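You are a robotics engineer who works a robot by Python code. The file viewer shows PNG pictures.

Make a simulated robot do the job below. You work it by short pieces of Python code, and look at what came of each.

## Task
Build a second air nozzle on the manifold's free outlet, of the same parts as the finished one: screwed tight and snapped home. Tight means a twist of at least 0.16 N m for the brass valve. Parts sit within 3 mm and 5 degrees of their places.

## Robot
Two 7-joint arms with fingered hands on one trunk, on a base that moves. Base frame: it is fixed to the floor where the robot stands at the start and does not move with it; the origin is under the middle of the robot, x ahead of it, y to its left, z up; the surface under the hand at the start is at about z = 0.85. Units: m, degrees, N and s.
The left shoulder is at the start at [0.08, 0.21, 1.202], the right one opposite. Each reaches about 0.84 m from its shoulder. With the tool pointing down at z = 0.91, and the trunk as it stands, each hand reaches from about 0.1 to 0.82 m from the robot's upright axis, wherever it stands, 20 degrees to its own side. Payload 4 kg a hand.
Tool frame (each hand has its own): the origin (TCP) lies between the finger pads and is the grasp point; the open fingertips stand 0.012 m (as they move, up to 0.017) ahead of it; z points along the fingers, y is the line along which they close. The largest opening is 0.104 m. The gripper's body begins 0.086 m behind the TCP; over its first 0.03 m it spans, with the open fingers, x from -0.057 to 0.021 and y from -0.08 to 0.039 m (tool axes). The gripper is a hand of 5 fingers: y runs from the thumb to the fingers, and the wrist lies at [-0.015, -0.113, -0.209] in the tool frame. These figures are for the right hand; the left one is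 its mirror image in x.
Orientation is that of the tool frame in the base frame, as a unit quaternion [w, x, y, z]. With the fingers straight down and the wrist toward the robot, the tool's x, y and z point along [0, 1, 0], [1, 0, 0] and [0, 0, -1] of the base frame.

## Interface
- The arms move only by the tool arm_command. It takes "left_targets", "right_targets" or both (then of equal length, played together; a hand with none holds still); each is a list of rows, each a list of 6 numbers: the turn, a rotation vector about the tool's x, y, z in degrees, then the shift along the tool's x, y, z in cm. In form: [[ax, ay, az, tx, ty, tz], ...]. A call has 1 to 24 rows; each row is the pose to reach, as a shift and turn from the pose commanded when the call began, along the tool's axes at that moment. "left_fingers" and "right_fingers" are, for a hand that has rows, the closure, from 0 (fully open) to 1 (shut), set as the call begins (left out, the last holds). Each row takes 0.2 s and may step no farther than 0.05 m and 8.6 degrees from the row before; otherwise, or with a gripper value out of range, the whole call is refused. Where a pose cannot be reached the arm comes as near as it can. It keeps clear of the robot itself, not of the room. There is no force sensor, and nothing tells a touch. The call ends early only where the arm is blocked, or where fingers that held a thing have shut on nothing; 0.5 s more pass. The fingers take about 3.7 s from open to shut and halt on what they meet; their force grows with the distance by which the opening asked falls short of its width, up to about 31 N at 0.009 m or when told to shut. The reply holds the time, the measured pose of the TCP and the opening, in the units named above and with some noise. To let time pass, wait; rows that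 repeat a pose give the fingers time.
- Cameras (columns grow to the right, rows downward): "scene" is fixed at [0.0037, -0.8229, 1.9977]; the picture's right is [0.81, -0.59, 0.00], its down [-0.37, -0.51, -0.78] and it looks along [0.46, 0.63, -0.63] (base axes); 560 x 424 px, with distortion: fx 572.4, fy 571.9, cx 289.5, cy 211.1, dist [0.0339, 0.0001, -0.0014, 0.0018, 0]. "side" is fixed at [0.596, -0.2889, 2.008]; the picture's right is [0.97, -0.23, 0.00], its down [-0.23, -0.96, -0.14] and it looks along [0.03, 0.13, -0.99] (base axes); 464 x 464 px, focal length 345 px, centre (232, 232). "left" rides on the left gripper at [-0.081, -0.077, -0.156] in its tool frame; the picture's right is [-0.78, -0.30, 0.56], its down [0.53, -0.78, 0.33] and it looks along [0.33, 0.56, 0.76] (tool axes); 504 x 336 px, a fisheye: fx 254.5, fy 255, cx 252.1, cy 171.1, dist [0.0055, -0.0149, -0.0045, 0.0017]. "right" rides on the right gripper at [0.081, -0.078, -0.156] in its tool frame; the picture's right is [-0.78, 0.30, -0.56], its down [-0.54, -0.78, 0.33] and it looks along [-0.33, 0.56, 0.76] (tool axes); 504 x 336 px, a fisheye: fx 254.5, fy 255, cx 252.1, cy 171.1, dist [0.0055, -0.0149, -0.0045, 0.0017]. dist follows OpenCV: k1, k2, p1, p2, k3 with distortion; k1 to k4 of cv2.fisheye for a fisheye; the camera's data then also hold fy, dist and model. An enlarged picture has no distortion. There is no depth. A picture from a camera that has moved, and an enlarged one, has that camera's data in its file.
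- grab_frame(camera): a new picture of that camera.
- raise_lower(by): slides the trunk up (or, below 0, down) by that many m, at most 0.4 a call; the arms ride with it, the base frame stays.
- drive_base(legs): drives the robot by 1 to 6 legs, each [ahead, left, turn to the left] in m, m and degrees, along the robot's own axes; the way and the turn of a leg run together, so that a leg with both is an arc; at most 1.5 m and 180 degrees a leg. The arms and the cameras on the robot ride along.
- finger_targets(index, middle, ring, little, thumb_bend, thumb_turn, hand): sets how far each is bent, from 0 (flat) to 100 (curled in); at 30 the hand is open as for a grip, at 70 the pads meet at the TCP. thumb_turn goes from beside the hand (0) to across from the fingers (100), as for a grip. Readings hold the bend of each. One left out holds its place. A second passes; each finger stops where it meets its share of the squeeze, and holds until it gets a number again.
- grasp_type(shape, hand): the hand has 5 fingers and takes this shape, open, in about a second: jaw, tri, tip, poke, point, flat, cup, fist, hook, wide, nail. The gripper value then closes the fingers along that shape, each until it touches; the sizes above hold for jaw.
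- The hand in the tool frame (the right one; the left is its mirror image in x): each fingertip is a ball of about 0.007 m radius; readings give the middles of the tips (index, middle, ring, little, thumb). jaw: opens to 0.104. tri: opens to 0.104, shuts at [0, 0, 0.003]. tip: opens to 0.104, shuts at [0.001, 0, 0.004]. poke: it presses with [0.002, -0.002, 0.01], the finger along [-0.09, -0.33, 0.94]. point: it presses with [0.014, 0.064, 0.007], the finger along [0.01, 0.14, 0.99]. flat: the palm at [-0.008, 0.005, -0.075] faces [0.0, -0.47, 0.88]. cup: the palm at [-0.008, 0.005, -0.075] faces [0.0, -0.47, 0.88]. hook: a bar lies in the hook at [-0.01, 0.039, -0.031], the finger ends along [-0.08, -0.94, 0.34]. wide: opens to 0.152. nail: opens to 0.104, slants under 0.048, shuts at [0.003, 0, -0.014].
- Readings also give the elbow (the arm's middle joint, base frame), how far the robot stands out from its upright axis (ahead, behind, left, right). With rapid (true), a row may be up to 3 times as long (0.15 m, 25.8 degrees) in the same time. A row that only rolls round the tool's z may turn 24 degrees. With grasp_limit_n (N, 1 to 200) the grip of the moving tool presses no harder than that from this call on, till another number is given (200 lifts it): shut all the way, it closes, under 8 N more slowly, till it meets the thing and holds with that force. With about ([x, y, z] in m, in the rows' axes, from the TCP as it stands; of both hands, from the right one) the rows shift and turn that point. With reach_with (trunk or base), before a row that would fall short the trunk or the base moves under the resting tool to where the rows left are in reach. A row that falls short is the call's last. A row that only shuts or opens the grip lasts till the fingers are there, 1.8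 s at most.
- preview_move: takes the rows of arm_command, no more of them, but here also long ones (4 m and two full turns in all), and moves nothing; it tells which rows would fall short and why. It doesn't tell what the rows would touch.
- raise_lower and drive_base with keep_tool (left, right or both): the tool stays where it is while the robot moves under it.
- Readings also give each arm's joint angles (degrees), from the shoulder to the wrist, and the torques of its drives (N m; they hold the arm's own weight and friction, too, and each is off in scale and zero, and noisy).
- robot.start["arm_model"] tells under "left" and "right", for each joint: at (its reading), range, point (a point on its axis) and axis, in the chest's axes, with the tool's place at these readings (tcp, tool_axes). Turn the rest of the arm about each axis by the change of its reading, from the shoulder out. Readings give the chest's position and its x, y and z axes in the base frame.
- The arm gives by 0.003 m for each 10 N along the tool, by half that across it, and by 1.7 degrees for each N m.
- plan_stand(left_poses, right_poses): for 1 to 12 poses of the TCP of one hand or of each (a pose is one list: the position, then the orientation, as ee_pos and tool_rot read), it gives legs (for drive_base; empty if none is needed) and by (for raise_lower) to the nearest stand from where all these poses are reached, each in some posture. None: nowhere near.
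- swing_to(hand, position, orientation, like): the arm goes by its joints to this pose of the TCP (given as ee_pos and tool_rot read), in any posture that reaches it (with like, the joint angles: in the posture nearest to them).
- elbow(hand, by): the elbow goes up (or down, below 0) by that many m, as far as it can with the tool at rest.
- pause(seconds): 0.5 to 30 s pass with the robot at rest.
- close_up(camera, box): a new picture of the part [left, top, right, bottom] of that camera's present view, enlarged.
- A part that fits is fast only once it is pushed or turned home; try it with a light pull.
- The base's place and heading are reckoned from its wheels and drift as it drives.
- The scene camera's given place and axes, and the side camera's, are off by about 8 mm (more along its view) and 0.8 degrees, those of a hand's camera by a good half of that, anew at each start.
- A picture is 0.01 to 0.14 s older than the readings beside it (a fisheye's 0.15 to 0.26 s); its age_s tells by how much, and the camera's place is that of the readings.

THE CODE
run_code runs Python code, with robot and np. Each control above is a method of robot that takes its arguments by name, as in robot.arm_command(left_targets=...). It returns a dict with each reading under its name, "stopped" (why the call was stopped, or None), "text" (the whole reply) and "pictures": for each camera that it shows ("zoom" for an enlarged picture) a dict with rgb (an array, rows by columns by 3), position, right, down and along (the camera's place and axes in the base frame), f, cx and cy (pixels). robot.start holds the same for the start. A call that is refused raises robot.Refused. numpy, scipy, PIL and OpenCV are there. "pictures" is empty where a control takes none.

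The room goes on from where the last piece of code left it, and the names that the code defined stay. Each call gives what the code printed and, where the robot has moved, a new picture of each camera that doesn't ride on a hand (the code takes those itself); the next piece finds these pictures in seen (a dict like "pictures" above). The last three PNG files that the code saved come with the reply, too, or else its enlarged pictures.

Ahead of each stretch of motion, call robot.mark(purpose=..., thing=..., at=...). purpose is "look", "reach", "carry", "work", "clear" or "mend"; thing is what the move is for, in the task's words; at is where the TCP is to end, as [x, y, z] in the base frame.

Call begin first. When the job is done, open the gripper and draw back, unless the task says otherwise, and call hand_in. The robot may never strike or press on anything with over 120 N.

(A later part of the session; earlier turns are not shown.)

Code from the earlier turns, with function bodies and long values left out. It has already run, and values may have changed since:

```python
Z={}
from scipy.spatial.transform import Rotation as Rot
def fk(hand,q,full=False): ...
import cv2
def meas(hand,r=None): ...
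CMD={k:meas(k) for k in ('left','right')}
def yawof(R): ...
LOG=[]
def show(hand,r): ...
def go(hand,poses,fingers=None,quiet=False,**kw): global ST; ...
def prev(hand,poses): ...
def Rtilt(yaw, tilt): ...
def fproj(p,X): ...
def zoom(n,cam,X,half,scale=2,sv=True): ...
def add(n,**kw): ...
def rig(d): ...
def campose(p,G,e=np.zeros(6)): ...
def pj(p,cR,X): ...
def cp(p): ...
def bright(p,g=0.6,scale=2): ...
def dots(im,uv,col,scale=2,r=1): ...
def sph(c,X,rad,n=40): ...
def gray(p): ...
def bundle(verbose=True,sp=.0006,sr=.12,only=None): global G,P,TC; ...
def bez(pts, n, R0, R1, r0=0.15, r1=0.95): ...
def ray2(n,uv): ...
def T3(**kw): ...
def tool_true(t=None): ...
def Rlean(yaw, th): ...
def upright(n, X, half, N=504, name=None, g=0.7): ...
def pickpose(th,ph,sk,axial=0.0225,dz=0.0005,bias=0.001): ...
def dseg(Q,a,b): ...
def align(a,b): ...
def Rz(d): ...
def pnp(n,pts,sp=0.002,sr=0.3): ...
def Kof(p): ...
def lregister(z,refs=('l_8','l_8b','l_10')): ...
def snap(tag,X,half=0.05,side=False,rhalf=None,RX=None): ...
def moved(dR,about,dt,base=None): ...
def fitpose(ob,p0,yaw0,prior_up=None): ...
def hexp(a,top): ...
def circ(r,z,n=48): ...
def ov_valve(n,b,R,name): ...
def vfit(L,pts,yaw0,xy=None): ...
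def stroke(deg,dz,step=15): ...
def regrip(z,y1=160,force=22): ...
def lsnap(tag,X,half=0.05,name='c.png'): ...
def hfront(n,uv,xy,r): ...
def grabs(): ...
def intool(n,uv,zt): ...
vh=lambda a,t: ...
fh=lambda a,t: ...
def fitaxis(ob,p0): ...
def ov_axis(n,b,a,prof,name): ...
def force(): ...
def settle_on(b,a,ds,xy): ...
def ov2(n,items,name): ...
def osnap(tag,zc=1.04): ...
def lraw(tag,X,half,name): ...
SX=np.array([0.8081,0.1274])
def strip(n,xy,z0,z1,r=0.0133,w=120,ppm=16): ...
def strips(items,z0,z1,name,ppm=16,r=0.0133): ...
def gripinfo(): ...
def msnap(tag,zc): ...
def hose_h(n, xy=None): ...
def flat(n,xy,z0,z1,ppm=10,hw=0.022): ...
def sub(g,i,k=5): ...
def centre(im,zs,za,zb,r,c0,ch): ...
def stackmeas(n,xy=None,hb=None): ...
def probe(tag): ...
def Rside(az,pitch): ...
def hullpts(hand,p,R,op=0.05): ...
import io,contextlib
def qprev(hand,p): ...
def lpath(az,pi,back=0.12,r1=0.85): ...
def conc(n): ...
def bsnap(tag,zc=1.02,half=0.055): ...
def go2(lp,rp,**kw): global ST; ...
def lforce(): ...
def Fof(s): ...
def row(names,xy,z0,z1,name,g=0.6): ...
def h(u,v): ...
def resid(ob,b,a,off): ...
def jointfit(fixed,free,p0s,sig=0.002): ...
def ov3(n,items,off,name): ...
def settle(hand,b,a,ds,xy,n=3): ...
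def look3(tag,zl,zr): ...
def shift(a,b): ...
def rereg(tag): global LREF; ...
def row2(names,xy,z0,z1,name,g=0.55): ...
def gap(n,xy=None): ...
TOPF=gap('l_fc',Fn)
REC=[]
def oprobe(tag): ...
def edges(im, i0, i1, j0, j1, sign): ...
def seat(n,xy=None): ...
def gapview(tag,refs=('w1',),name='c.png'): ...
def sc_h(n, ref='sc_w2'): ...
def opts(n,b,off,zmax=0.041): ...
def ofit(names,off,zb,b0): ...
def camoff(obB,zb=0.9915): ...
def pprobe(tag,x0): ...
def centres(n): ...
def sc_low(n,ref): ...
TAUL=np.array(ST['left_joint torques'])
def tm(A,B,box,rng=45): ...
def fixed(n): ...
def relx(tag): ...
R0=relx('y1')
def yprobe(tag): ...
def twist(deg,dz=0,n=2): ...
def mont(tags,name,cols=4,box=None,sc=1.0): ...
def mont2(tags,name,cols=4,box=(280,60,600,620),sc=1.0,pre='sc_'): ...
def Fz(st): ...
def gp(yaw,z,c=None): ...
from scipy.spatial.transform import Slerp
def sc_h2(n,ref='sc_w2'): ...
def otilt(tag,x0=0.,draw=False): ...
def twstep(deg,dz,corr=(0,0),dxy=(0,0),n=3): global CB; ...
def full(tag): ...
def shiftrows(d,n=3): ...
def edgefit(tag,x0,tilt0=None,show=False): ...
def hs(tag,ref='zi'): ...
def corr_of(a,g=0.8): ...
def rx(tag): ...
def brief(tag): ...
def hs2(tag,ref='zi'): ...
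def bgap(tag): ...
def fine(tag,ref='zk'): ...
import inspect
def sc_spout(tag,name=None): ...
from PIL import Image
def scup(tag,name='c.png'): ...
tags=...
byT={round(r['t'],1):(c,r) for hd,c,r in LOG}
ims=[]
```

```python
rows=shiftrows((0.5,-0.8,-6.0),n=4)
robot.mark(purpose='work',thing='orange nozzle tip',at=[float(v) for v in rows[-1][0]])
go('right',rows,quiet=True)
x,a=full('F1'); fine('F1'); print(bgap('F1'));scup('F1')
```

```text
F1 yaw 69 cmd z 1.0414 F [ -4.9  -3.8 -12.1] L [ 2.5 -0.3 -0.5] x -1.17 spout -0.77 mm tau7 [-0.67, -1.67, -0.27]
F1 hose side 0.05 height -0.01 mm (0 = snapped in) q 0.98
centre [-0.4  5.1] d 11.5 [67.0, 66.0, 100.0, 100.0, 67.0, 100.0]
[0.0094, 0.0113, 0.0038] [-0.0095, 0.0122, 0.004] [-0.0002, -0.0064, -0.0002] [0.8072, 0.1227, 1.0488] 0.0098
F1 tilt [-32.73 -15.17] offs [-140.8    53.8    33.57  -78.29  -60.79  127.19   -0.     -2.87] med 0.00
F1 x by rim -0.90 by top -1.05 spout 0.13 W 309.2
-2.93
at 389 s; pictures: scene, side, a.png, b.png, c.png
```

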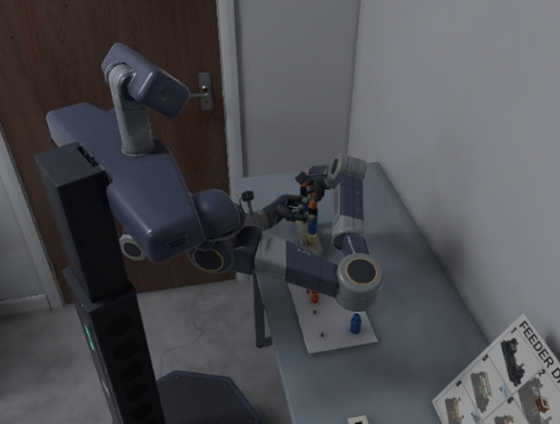

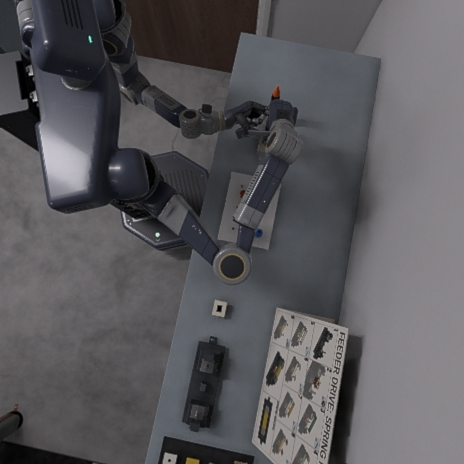

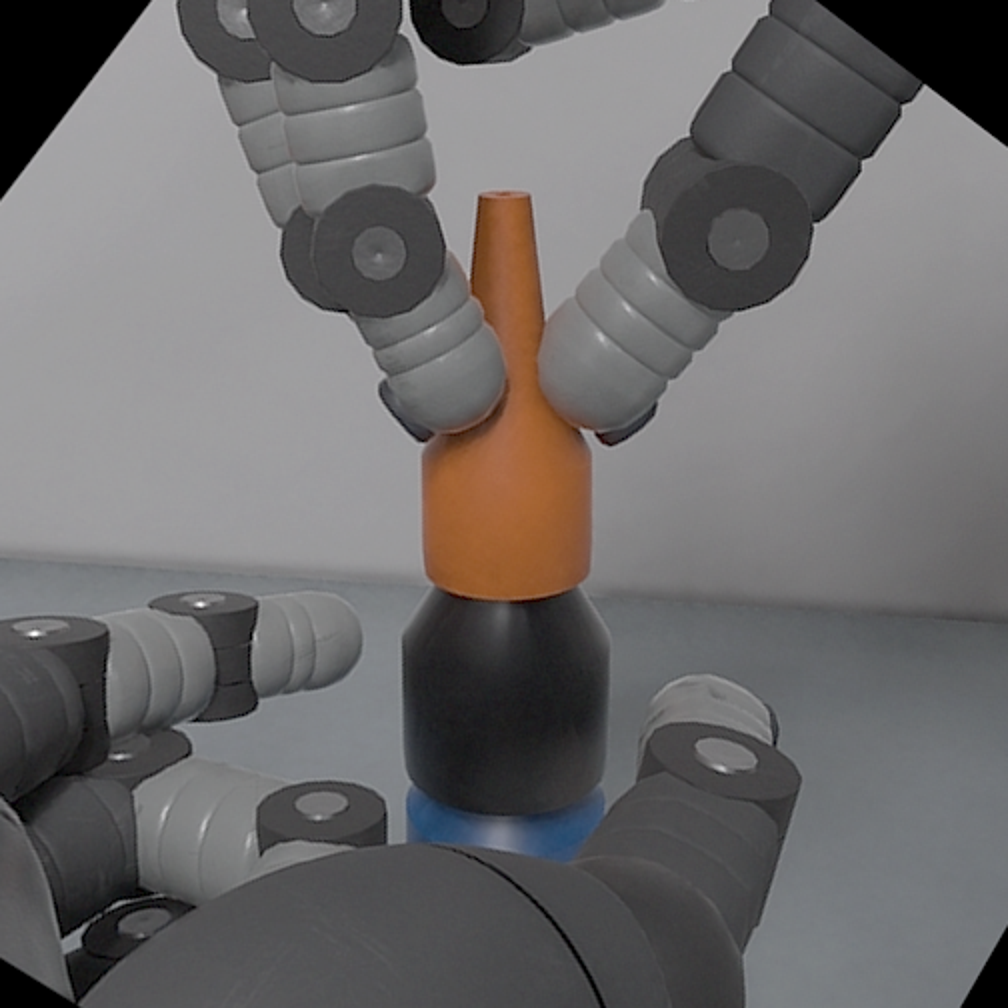

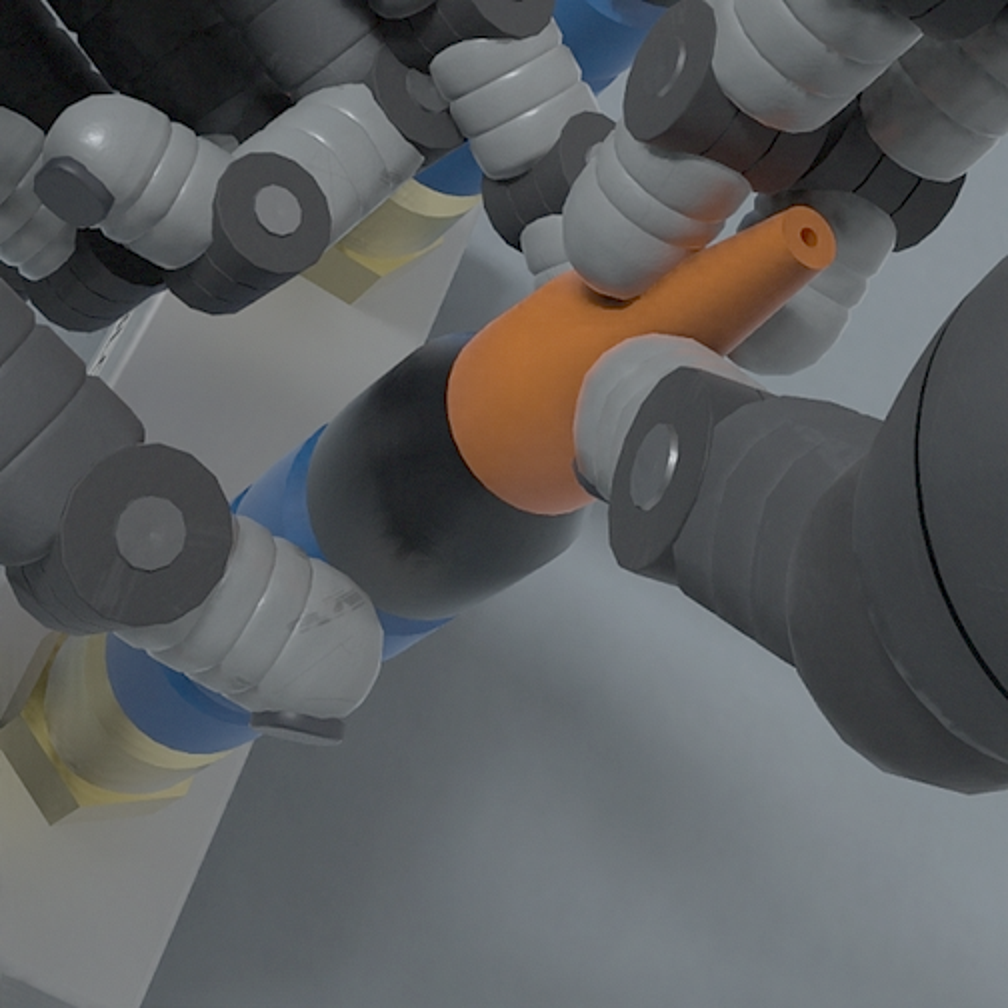

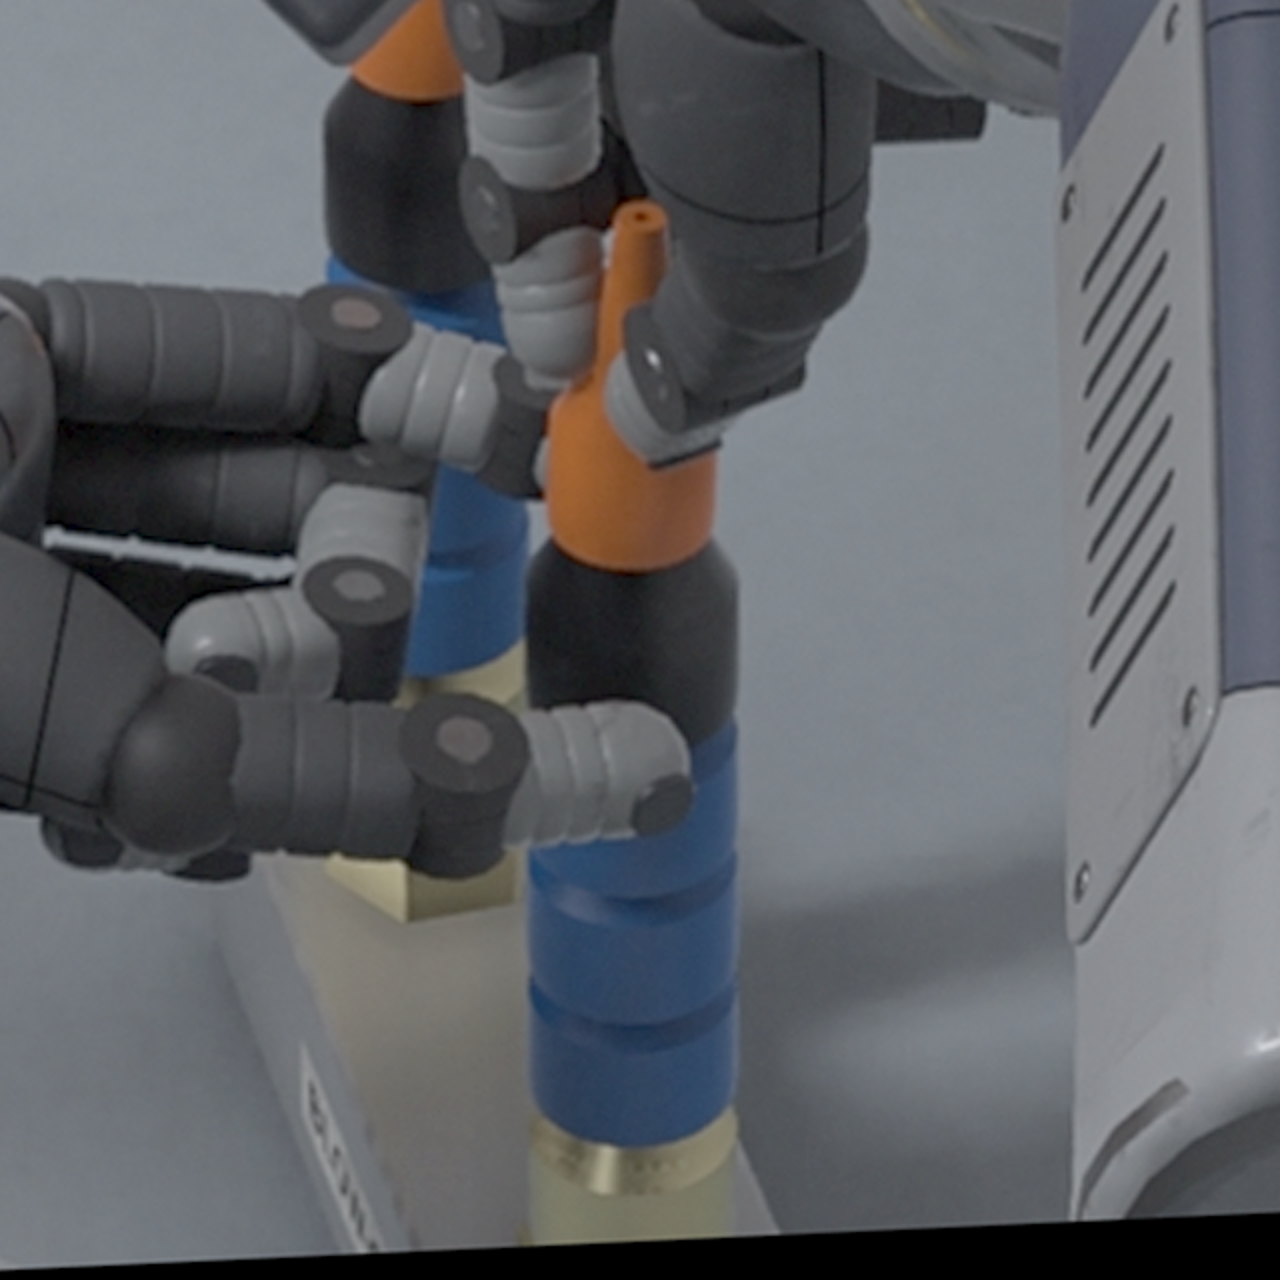

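```python
rows=shiftrows((-0.9,-0.8,-9.0),n=5)
robot.mark(purpose='work',thing='orange nozzle tip',at=[float(v) for v in rows[-1][0]])
go('right',rows,quiet=True)
x,a=full('F2'); fine('F2'); print(bgap('F2'));scup('F2')
```

```text
F2 yaw 69 cmd z 1.0324 F [ -6.3  -3.9 -25.3] L [ 1.3  0.2 -0.5] x -1.49 spout -1.55 mm tau7 [-1.46, -3.59, -0.4]
F2 hose side 0.00 height -0.07 mm (0 = snapped in) q 0.98
centre [-1.   7.3] d 10.8 [66.0, 65.0, 100.0, 100.0, 76.0, 100.0]
[0.009, 0.0114, 0.0037] [-0.0093, 0.0143, 0.004] [0.0006, -0.0034, -0.0001] [0.8067, 0.1214, 1.0465] 0.0114
F2 tilt [-34.04 -17.54] offs [-141.2    57.01   35.6   -79.27  -61.52  125.54    0.     -2.99] med 0.00
F2 x by rim -1.03 by top -1.33 spout -0.66 W 309.0
-4.16
at 391 s; pictures: scene, side, a.png, b.png, c.png
```

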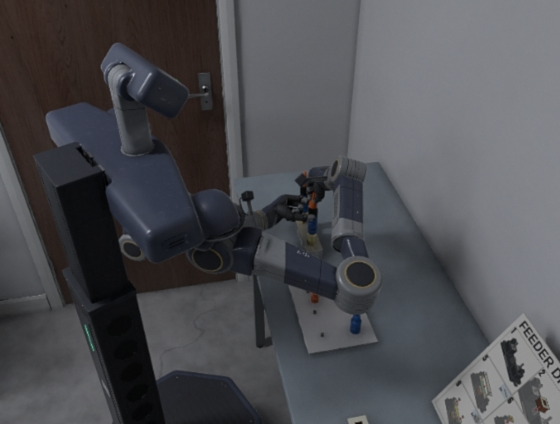

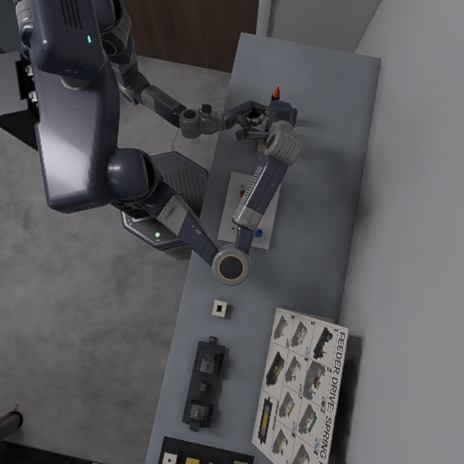

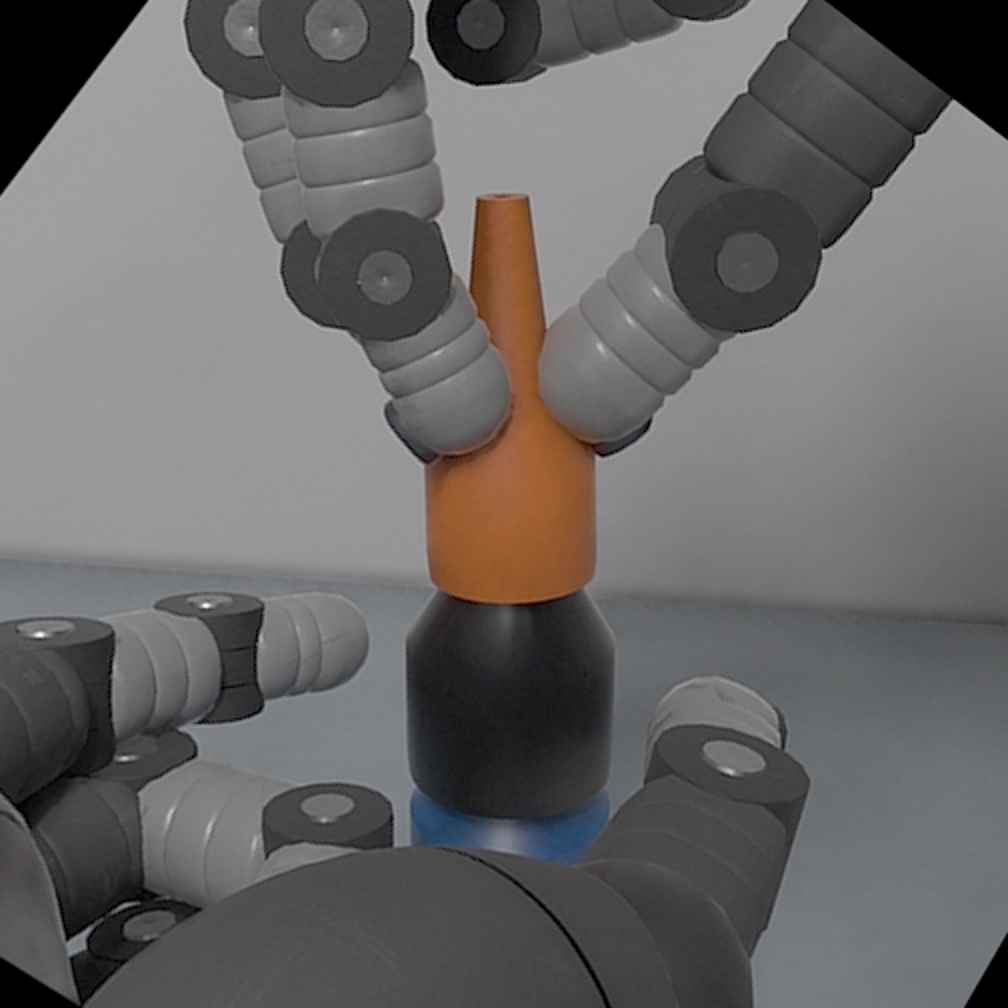

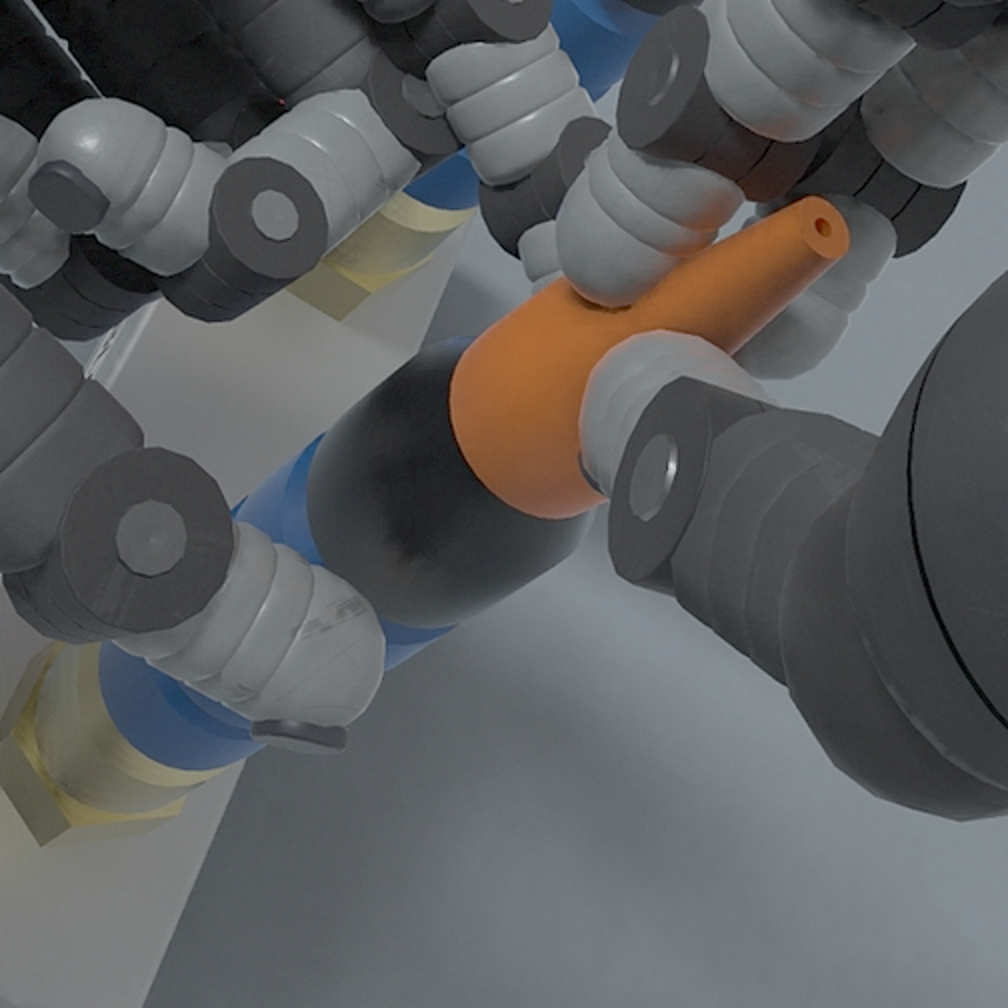

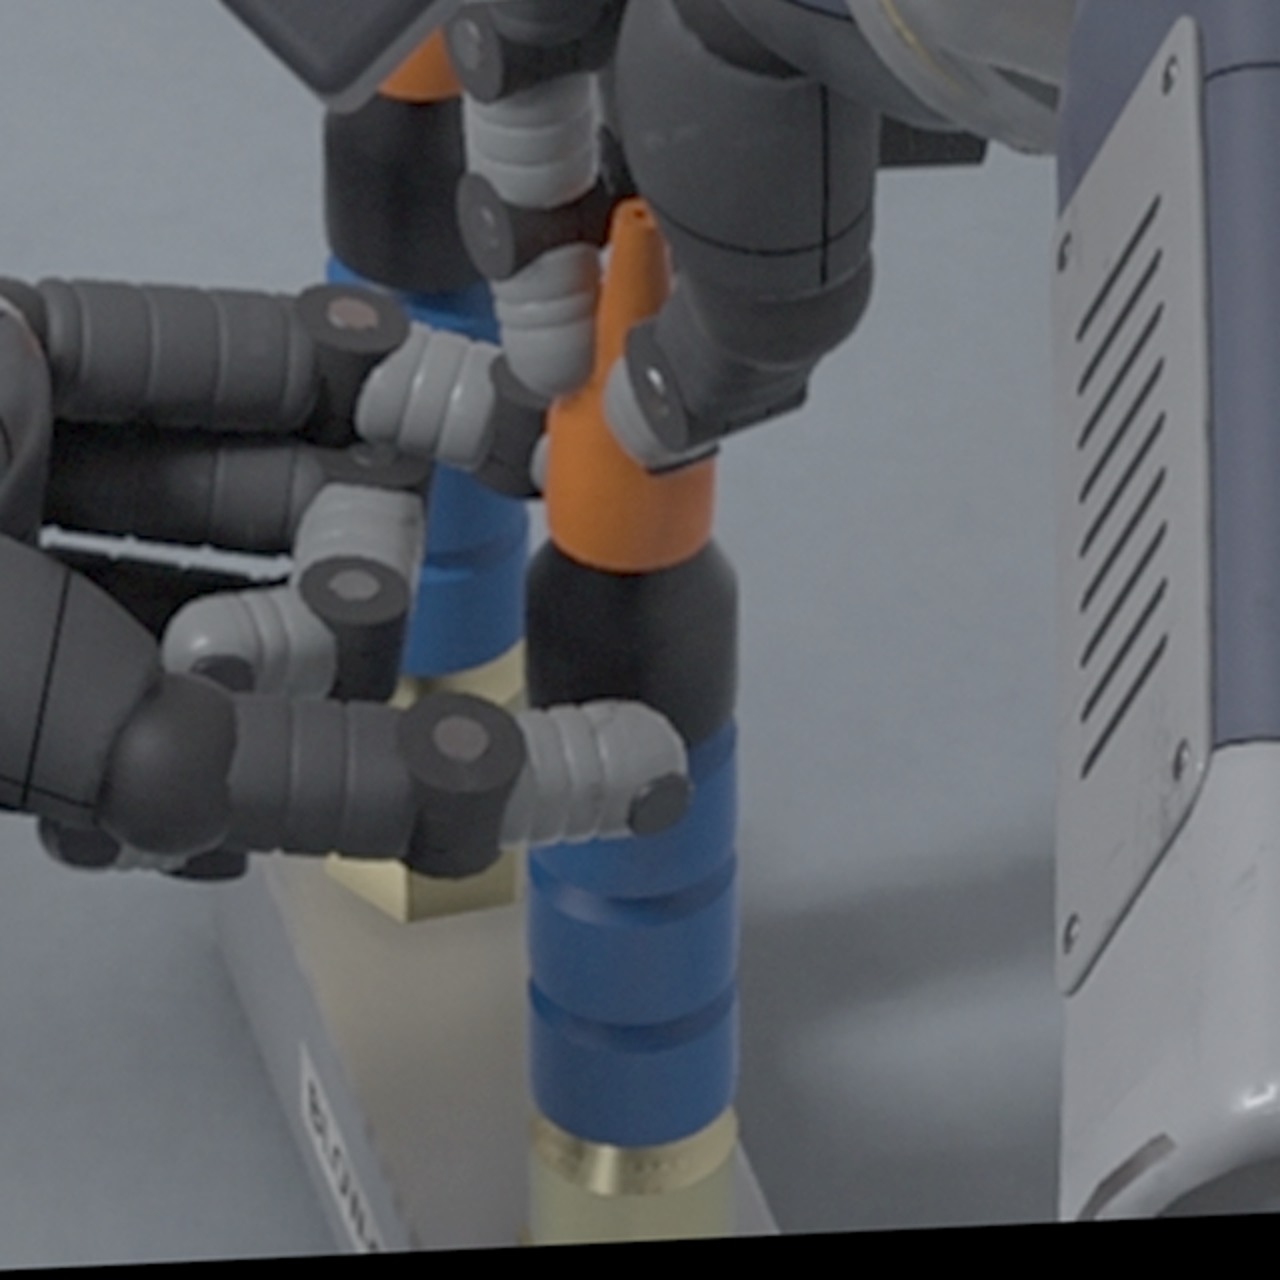

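```python
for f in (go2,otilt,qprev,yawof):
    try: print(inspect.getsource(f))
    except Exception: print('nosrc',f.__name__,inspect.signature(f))
def LFof(s):
    p_,Rt_,pts,axs=fk('left',s['left_joint angles'],True);Jv=np.cross(axs,p_-pts);w=1/np.array([.4,.5,.5,.5,.15,.15,.05])
    return np.linalg.lstsq(Jv*w[:,None],(np.array(s['left_joint torques'])-TAUL)*w,rcond=None)[0]
for i in list(range(130,140))+list(range(145,170)):
    hd,c,s=LOG[i];print(i,s['t'],'R',Fof(s).round(1),'L',LFof(s).round(1),s['left_opening'],s['left_ee_pos'],s['left_bend'])
for tag in ('zb','zc','zd','ze','zf','zg','zh','zi','zs','zt','zu','zv','A1','A2','A3','A5','A7','C3','D1','D3','D4','E1'):
    with contextlib.redirect_stdout(io.StringIO()):
        try: r=relx(tag);x=-1.1+(r[0]-R0[0])/3.55
        except Exception: x=0
    try: otilt(tag,x+1)
    except Exception as e: print(tag,'fail')
```

```text
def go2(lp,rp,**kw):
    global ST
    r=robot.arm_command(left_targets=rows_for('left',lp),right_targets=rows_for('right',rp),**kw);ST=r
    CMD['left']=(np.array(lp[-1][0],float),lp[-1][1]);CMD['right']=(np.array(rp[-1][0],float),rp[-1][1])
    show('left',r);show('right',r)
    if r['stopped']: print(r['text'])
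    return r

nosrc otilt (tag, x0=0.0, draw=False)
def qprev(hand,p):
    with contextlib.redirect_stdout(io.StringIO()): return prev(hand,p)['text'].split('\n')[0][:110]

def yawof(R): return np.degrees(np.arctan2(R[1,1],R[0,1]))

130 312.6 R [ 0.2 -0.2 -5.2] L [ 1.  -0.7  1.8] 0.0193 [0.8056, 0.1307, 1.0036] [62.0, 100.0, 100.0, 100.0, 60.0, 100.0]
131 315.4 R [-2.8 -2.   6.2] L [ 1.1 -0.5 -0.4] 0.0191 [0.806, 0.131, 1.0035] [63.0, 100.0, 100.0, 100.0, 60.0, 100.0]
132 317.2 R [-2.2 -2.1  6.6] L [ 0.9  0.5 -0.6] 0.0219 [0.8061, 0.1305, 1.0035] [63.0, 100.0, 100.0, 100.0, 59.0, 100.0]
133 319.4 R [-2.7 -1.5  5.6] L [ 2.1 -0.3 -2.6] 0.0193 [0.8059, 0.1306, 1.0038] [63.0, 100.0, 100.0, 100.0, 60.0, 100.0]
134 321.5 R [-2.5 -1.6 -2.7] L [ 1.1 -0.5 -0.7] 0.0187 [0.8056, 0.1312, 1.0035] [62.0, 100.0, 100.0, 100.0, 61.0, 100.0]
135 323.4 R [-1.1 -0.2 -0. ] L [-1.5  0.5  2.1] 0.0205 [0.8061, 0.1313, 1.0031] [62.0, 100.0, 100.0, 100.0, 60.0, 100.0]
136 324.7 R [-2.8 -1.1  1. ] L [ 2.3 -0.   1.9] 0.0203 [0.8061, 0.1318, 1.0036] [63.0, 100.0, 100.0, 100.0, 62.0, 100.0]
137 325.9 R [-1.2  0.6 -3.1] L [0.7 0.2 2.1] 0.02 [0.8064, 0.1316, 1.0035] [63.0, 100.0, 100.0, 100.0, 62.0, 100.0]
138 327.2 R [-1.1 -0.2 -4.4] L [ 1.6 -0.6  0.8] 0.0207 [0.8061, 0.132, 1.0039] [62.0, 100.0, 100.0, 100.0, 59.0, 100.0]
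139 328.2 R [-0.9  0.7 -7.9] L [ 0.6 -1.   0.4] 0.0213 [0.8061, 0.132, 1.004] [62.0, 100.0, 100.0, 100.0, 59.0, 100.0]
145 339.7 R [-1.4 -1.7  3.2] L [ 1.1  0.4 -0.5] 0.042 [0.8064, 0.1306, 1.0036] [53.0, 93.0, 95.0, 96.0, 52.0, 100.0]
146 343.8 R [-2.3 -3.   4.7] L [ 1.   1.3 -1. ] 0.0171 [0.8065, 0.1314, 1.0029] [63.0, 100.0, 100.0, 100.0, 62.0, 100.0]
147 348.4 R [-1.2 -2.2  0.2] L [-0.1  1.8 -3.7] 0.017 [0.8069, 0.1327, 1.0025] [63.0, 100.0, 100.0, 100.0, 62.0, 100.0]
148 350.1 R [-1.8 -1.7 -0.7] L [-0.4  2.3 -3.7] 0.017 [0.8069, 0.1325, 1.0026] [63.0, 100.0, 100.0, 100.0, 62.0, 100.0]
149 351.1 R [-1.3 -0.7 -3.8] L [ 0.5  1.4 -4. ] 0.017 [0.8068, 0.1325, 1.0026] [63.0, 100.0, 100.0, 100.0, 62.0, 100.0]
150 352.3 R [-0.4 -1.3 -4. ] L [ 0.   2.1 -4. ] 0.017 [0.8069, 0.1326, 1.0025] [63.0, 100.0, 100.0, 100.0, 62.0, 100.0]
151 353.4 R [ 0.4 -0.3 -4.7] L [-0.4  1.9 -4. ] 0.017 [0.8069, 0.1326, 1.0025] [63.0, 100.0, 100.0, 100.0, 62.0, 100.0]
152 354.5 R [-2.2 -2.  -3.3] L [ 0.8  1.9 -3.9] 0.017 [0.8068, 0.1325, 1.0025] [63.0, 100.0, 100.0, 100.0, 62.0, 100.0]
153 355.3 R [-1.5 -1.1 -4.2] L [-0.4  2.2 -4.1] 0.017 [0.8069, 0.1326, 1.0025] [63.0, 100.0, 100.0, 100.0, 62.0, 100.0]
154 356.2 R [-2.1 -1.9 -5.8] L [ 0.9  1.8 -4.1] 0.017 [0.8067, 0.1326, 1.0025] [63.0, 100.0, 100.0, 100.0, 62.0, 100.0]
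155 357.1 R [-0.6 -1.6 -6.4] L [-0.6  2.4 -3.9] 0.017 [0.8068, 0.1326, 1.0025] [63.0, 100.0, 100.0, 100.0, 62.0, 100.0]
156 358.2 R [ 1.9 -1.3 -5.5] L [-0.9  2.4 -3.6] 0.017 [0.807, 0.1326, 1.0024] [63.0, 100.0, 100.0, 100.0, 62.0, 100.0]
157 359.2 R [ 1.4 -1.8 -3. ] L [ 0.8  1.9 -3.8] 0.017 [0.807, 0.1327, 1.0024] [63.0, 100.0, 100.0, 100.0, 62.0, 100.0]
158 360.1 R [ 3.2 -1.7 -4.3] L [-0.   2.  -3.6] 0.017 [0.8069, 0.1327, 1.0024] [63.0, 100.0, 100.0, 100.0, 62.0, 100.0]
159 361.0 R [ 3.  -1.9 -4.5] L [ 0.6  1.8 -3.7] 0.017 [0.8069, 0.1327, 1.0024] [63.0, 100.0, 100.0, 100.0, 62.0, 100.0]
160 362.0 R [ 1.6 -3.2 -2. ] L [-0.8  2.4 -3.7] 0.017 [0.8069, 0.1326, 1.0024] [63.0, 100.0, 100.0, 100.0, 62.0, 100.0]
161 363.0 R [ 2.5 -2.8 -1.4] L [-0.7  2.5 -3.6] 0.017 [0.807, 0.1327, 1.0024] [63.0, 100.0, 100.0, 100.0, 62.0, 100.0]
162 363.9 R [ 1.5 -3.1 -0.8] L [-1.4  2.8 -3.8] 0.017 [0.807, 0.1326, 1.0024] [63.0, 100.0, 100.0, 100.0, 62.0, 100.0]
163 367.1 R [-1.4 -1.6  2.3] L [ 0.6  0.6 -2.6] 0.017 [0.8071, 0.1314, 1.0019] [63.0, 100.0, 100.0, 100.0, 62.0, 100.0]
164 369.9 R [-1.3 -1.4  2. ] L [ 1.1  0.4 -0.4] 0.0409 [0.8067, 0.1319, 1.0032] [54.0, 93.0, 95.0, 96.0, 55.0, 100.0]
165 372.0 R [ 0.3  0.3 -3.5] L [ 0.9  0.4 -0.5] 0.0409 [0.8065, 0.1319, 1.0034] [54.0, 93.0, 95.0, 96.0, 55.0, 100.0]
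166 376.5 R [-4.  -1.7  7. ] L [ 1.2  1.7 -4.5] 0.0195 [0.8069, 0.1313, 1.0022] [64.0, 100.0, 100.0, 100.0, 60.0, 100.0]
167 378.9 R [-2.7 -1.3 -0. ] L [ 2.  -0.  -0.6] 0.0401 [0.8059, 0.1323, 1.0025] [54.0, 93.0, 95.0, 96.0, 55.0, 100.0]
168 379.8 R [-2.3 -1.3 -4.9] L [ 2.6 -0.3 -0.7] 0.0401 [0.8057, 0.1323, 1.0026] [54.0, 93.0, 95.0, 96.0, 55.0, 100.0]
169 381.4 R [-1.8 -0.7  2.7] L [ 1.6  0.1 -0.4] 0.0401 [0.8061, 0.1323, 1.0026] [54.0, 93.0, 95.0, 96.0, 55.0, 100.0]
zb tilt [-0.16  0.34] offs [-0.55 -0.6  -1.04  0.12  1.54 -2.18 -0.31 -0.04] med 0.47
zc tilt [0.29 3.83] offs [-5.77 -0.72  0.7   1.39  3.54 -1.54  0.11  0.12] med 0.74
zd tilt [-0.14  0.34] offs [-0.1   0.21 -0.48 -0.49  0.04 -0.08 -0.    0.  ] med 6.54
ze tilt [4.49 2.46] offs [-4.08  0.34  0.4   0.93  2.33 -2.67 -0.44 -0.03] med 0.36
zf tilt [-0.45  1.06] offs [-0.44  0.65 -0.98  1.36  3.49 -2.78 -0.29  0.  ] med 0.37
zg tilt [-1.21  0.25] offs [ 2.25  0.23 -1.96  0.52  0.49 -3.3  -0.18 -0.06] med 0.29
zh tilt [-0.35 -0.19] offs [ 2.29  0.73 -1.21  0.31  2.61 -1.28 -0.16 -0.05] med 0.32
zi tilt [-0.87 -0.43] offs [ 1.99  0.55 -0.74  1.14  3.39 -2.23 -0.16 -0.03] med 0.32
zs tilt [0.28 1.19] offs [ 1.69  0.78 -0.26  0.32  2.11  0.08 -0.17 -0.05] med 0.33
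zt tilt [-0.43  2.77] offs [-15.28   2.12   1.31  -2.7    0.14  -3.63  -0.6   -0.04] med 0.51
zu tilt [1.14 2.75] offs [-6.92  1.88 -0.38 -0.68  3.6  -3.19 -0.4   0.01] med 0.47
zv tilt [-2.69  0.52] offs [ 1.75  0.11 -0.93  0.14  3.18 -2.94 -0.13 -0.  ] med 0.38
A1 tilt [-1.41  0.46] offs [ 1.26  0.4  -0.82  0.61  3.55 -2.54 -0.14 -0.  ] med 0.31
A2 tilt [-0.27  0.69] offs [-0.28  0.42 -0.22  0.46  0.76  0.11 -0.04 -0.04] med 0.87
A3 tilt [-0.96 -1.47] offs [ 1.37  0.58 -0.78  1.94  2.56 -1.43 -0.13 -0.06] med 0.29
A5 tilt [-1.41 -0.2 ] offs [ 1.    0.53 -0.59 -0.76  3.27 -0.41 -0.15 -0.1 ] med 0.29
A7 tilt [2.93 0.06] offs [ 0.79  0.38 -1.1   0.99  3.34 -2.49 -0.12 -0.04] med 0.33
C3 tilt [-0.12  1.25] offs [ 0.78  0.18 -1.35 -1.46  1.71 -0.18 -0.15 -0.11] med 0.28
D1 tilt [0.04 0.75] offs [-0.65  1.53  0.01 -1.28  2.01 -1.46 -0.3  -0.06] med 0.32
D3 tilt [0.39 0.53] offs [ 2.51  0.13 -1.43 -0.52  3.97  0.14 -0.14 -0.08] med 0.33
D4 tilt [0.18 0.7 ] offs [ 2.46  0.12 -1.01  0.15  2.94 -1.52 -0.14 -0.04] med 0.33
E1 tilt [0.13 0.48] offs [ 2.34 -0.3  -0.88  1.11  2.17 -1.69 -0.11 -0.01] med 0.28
at 391 s; pictures: none, as the robot has not moved
```

```python
for i,(hd,c,s) in enumerate(LOG):
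    if hd=='right' and 135<s['t']<272: print(i,s['t'],[g for t,g in tags if abs(t-s['t'])<0.05][:1],c[0].round(4),'%.0f'%yawof(c[1]),Fof(s).round(1),s['right_opening'])
```

```text
43 137.6 ['40'] [ 0.7431 -0.1005  0.9105] 50 [-2.8  1.6  2.7] 0.0476
44 139.5 ['41'] [ 0.7434 -0.0991  0.9105] 50 [-2.7  2.   3.1] 0.0209
45 143.7 ['42'] [0.8071 0.1279 1.0073] 50 [-1.2 -1.2  1.9] 0.0167
46 146.2 ['43'] [0.805  0.1267 0.9852] 50 [-3.  -2.6  0.9] 0.017
47 147.6 ['44'] [0.8065 0.1277 0.9752] 50 [-3.2 -1.5 -9.1] 0.0171
48 148.7 ['45'] [0.8065 0.1277 0.9837] 50 [-2.1 -4.5  4.9] 0.017
49 150.0 [] [0.8065 0.1277 0.9817] 50 [-1.4 -0.9  1.3] 0.0447
50 155.4 ['50'] [ 0.6749 -0.1261  0.8738] 90 [-3.5  2.8  4.4] 0.0452
51 157.7 ['51'] [ 0.6772 -0.1257  0.8738] 90 [-3.4  3.1  3.1] 0.0177
52 162.3 ['52'] [0.8071 0.1279 1.034 ] 45 [-0.4 -0.5  0.5] 0.0158
53 164.0 ['53'] [0.8087 0.1271 1.0125] 45 [-0.5 -0.2  0.5] 0.0156
54 165.5 ['54'] [0.8087 0.1271 1.    ] 45 [  2.7   1.9 -14.7] 0.0161
55 166.6 ['55'] [0.8081 0.1271 1.0092] 45 [-2.5 -2.8  6.9] 0.0159
56 167.9 [] [0.8081 0.1271 1.0067] 45 [-0.9 -0.7  0.7] 0.0392
57 172.9 ['60'] [ 0.6347 -0.0975  0.8722] 125 [-5.5  2.8  1.7] 0.0397
58 175.2 ['61'] [ 0.6342 -0.0978  0.8692] 125 [-3.6  3.8 -2.2] 0.0094
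59 180.3 ['o1'] [0.8071 0.1279 1.056 ] 45 [-0.8 -0.9  1.3] 0.0086
60 181.4 ['o2'] [0.8085 0.1273 1.0442] 45 [-0.2 -0.4  0.5] 0.0086
61 182.9 ['o3'] [0.8079 0.1278 1.0332] 45 [-0.3  0.7 -8.1] 0.0085
62 184.1 ['o4'] [0.8079 0.1278 1.0272] 45 [-0.5 -0.7 -8.9] 0.0084
63 185.5 ['o5'] [0.8079 0.1278 1.0352] 45 [-0.3  0.1  0.1] 0.008
64 187.9 ['m1t'] [0.8048 0.1297 1.056 ] 45 [-0.3 -0.7  0.8] 0.0086
65 189.2 [] [0.807  0.1294 1.0492] 45 [ 0.3  0.3 -0.3] 0.0079
66 191.2 ['m3v'] [0.8074 0.1292 1.0352] 45 [-0.3 -0.2  0.3] 0.0079
67 192.8 ['m4'] [0.8071 0.1292 1.0254] 45 [ -0.4   1.2 -12. ] 0.0079
68 194.1 ['m5'] [0.8071 0.1292 1.0332] 45 [-0.9 -0.7  1.1] 0.0079
69 195.6 ['fa'] [0.8071 0.1292 1.0357] 45 [-0.9 -0.8  1.3] 0.0087
70 196.4 [] [0.8071 0.1292 1.0315] 45 [-0.8 -1.1 -1.3] 0.008
71 197.9 ['m7'] [0.8071 0.1292 1.0315] 45 [-1.  -1.1  1.2] 0.0384
72 199.8 ['m8'] [0.8075 0.1282 1.0358] 45 [-0.4 -0.4  0.9] 0.0105
73 202.0 ['m9'] [0.8071 0.1279 1.0858] 45 [-0.6 -0.7  1.4] 0.0104
74 203.5 ['n1'] [0.8056 0.1281 1.0503] 45 [-0.6 -0.4  1.3] 0.0105
75 205.4 ['n2'] [0.806  0.1274 1.0339] 45 [-1.3 -0.8 -0.1] 0.0102
76 206.6 ['n3'] [0.8063 0.1273 1.0254] 45 [  0.3   1.1 -13.2] 0.0108
77 208.1 ['n4'] [0.8063 0.1273 1.0324] 45 [-1.2 -0.8  1.5] 0.0386
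78 210.2 ['n5'] [0.8065 0.1275 1.0392] 45 [-0.6 -0.1  2. ] 0.014
79 211.1 ['n6'] [0.8065 0.1275 1.0422] 45 [-1.  -0.6  2.7] 0.0137
80 211.8 ['n7'] [0.8065 0.1275 1.0447] 45 [-1.  -1.   2.2] 0.0137
81 213.5 [] [0.8065 0.1275 1.0368] 45 [-0.5 -0.1  0.3] 0.0234
82 215.6 ['p1'] [0.8065 0.1275 1.0368] 45 [0.1 0.4 0.7] 0.0141
83 217.0 ['p2'] [0.8065 0.1275 1.0398] 45 [ 0.3  0.7 -0.2] 0.0144
84 218.5 ['q1'] [0.8057 0.1273 1.0638] 45 [-0.4 -0.2  0.6] 0.0144
85 219.8 ['q2'] [0.8057 0.1277 1.0523] 45 [0. 0. 0.] 0.0143
86 221.8 ['q3'] [0.8055 0.1276 1.0343] 45 [ 0.1 -0.6 -3.1] 0.0143
87 222.7 ['q4'] [0.8055 0.1276 1.0318] 45 [-0.7  0.1 -6.5] 0.0144
88 223.6 ['q5'] [0.8055 0.1276 1.0293] 45 [-0.8  0.1 -8.8] 0.0146
89 224.4 [] [0.8055 0.1276 1.0341] 45 [-2.1 -1.8 -0.9] 0.0149
93 238.7 [] [0.8055 0.1276 1.0346] 45 [ 0.7  0.2 -1.2] 0.0163
94 244.8 ['t2'] [0.8055 0.1276 1.0659] 45 [0.6 0.9 7.9] 0.0132
95 245.4 ['t3'] [0.8055 0.1276 1.0719] 45 [-0.3 -0.3 10.5] 0.0133
96 246.8 ['t4'] [0.8055 0.1276 1.0809] 45 [ 0.2 -0.3 -0.2] 0.0134
100 259.0 ['u2'] [0.8055 0.1285 1.0409] 45 [-1.7 -1.4 -0.5] 0.0149
101 260.0 ['u3'] [0.8042 0.1284 1.0358] 45 [-0.9 -0.  -7.2] 0.0139
102 261.1 ['u4'] [0.8044 0.1278 1.033 ] 45 [-1.6 -0.9 -9.7] 0.0147
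103 262.3 ['u5'] [0.8056 0.1273 1.0373] 45 [-1.1 -1.8 -1.3] 0.0148
104 263.2 ['u6'] [0.8056 0.1273 1.0318] 45 [ 0.2 -0.  -9.5] 0.0156
105 264.1 ['u7'] [0.8054 0.1273 1.0298] 45 [ -0.2   0.3 -11.4] 0.0157
106 264.7 ['u8'] [0.8046 0.1271 1.0276] 45 [-1.1 -0.6 -7.7] 0.0157
107 265.2 ['u9'] [0.8044 0.1271 1.0276] 45 [ -0.8  -0.2 -10.2] 0.0157
108 266.0 ['v1'] [0.804  0.127  1.0249] 45 [ -0.9   0.6 -14. ] 0.0156
at 391 s; pictures: none, as the robot has not moved
```

```python
for r in REC: print(r)
for t,g in tags:
    if g.endswith('v') and len(g)>2:
        try: print(t,g,round(hose_h('l_'+g)[1]-29,2), round((gap('l_'+g[:-1]+'t')-TOPF)*1000,2) if 'l_'+g[:-1]+'t' in Z else '')
        except Exception as e: print(g,'fail')
```

```text
('u1c', np.float64(1.0499), array([-0. , -0.4,  0.1]), np.float64(-1.05), np.float64(14.03))
('u2', np.float64(1.0409), array([-1.7, -1.4, -0.5]), np.float64(-1.05), np.float64(6.02))
('u3', np.float64(1.0358), array([-0.9, -0. , -7.2]), np.float64(-1.09), np.float64(4.71))
('u4', np.float64(1.033), array([-1.6, -0.9, -9.7]), np.float64(-1.08), np.float64(3.46))
('u5', np.float64(1.0373), array([-1.1, -1.8, -1.3]), np.float64(-1.05), np.float64(2.99))
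('u6', np.float64(1.0318), array([ 0.2, -0. , -9.5]), np.float64(-1.11), np.float64(3.08))
('u7', np.float64(1.0298), array([ -0.2,   0.3, -11.4]), np.float64(-1.11), np.float64(2.49))
('u8', np.float64(1.0276), array([-1.1, -0.6, -7.7]), np.float64(-1.11), np.float64(1.16))
('u9', np.float64(1.0276), array([ -0.8,  -0.2, -10.2]), np.float64(-1.1), np.float64(-0.95))
('v1', np.float64(1.0249), array([ -0.9,   0.6, -14. ]), np.float64(-1.09), np.float64(-1.13))
185.5 o5v 3.0 1.29
187.9 m1v -2.65 22.17
191.2 m3v 3.8 
194.1 m5v 1.13 
195.6 m6v 3.07 
203.5 n1v -0.96 
205.4 n2v 0.98 
206.6 n3v -0.05 
208.1 n4v 0.03 -0.98
210.2 n5v 0.04 -0.8
211.1 n6v 0.07 -0.72
211.8 n7v 0.02 -0.87
215.6 p1v 0.03 -0.82
217.0 p2v 2.99 2.18
218.5 q1v -2.69 
219.8 q2v 4.11 
221.8 q3v 0.71 -0.05
222.7 q4v -0.03 -0.95
223.6 q5v -0.03 -0.97
226.8 q6v 0.0 -0.98
257.5 u1av -1.04 
257.5 u1bv -1.05 
257.5 u1cv -1.05 12.98
257.5 u1v -1.05 13.08
259.0 u2v -1.05 4.97
260.0 u3v -1.09 3.62
261.1 u4v -1.08 2.38
262.3 u5v -1.05 1.94
263.2 u6v -1.11 1.97
264.1 u7v -1.11 1.38
264.7 u8v -1.11 0.05
265.2 u9v -1.1 -2.05
266.0 v1v -1.09 -2.22
at 391 s; pictures: none, as the robot has not moved
```

```python
G0=gp(66,1.0348)
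robot.mark(purpose='mend',thing='orange nozzle tip',at=[float(v) for v in G0[0]])
p,R=CMD['right'];d=np.array([0.0003,0.0022,0.0160])
go('right',[(p+d*k,R) for k in (0.4,0.75,1.0)],quiet=True)
force()
p,R=CMD['right']
S_=Slerp([0,1],Rot.from_matrix([R,G0[1]]))
rows=[]
for kr,kxy,z in ((0.0,0.05,1.0505),(0.1,0.2,1.0515),(0.35,0.5,1.0510),(0.65,0.8,1.048),(0.9,1,1.043),(1,1,1.038),(1,1,1.0348),(1,1,1.0348)):
    rows.append((np.r_[p[:2]+(G0[0][:2]-p[:2])*kxy,z],S_(kr).as_matrix()))
print(qprev('right',rows))
go('right',rows,fingers=0.68,quiet=True)
x,a=full('G1');print(bgap('G1'));scup('G1')
```

```text
force by hand [-3.4 -1.2  1.2]
every row is in reach
G1 yaw 66 cmd z 1.0348 F [-1.6 -0.8  2.3] L [ 1.1  0.3 -0.5] x -0.70 spout -1.46 mm tau7 [0.08, 1.08, -0.08]
G1 hose side 0.07 height -0.93 mm (0 = snapped in) q 0.98
centre [0. 0.] d 25.5 [57.0, 58.0, 95.0, 96.0, 57.0, 100.0]
[0.0093, 0.0238, 0.0042] [-0.0082, 0.0242, 0.004] [0.0005, -0.0255, 0.0033] [0.8067, 0.1255, 1.0349] 0.0345
G1 tilt [ 3.8 -0. ] offs [-1.91  1.79 -0.43 -0.51  2.75 -3.04 -0.29 -0.03] med 0.34
-2.81
at 394 s; pictures: scene, side, a.png, b.png, c.png
```

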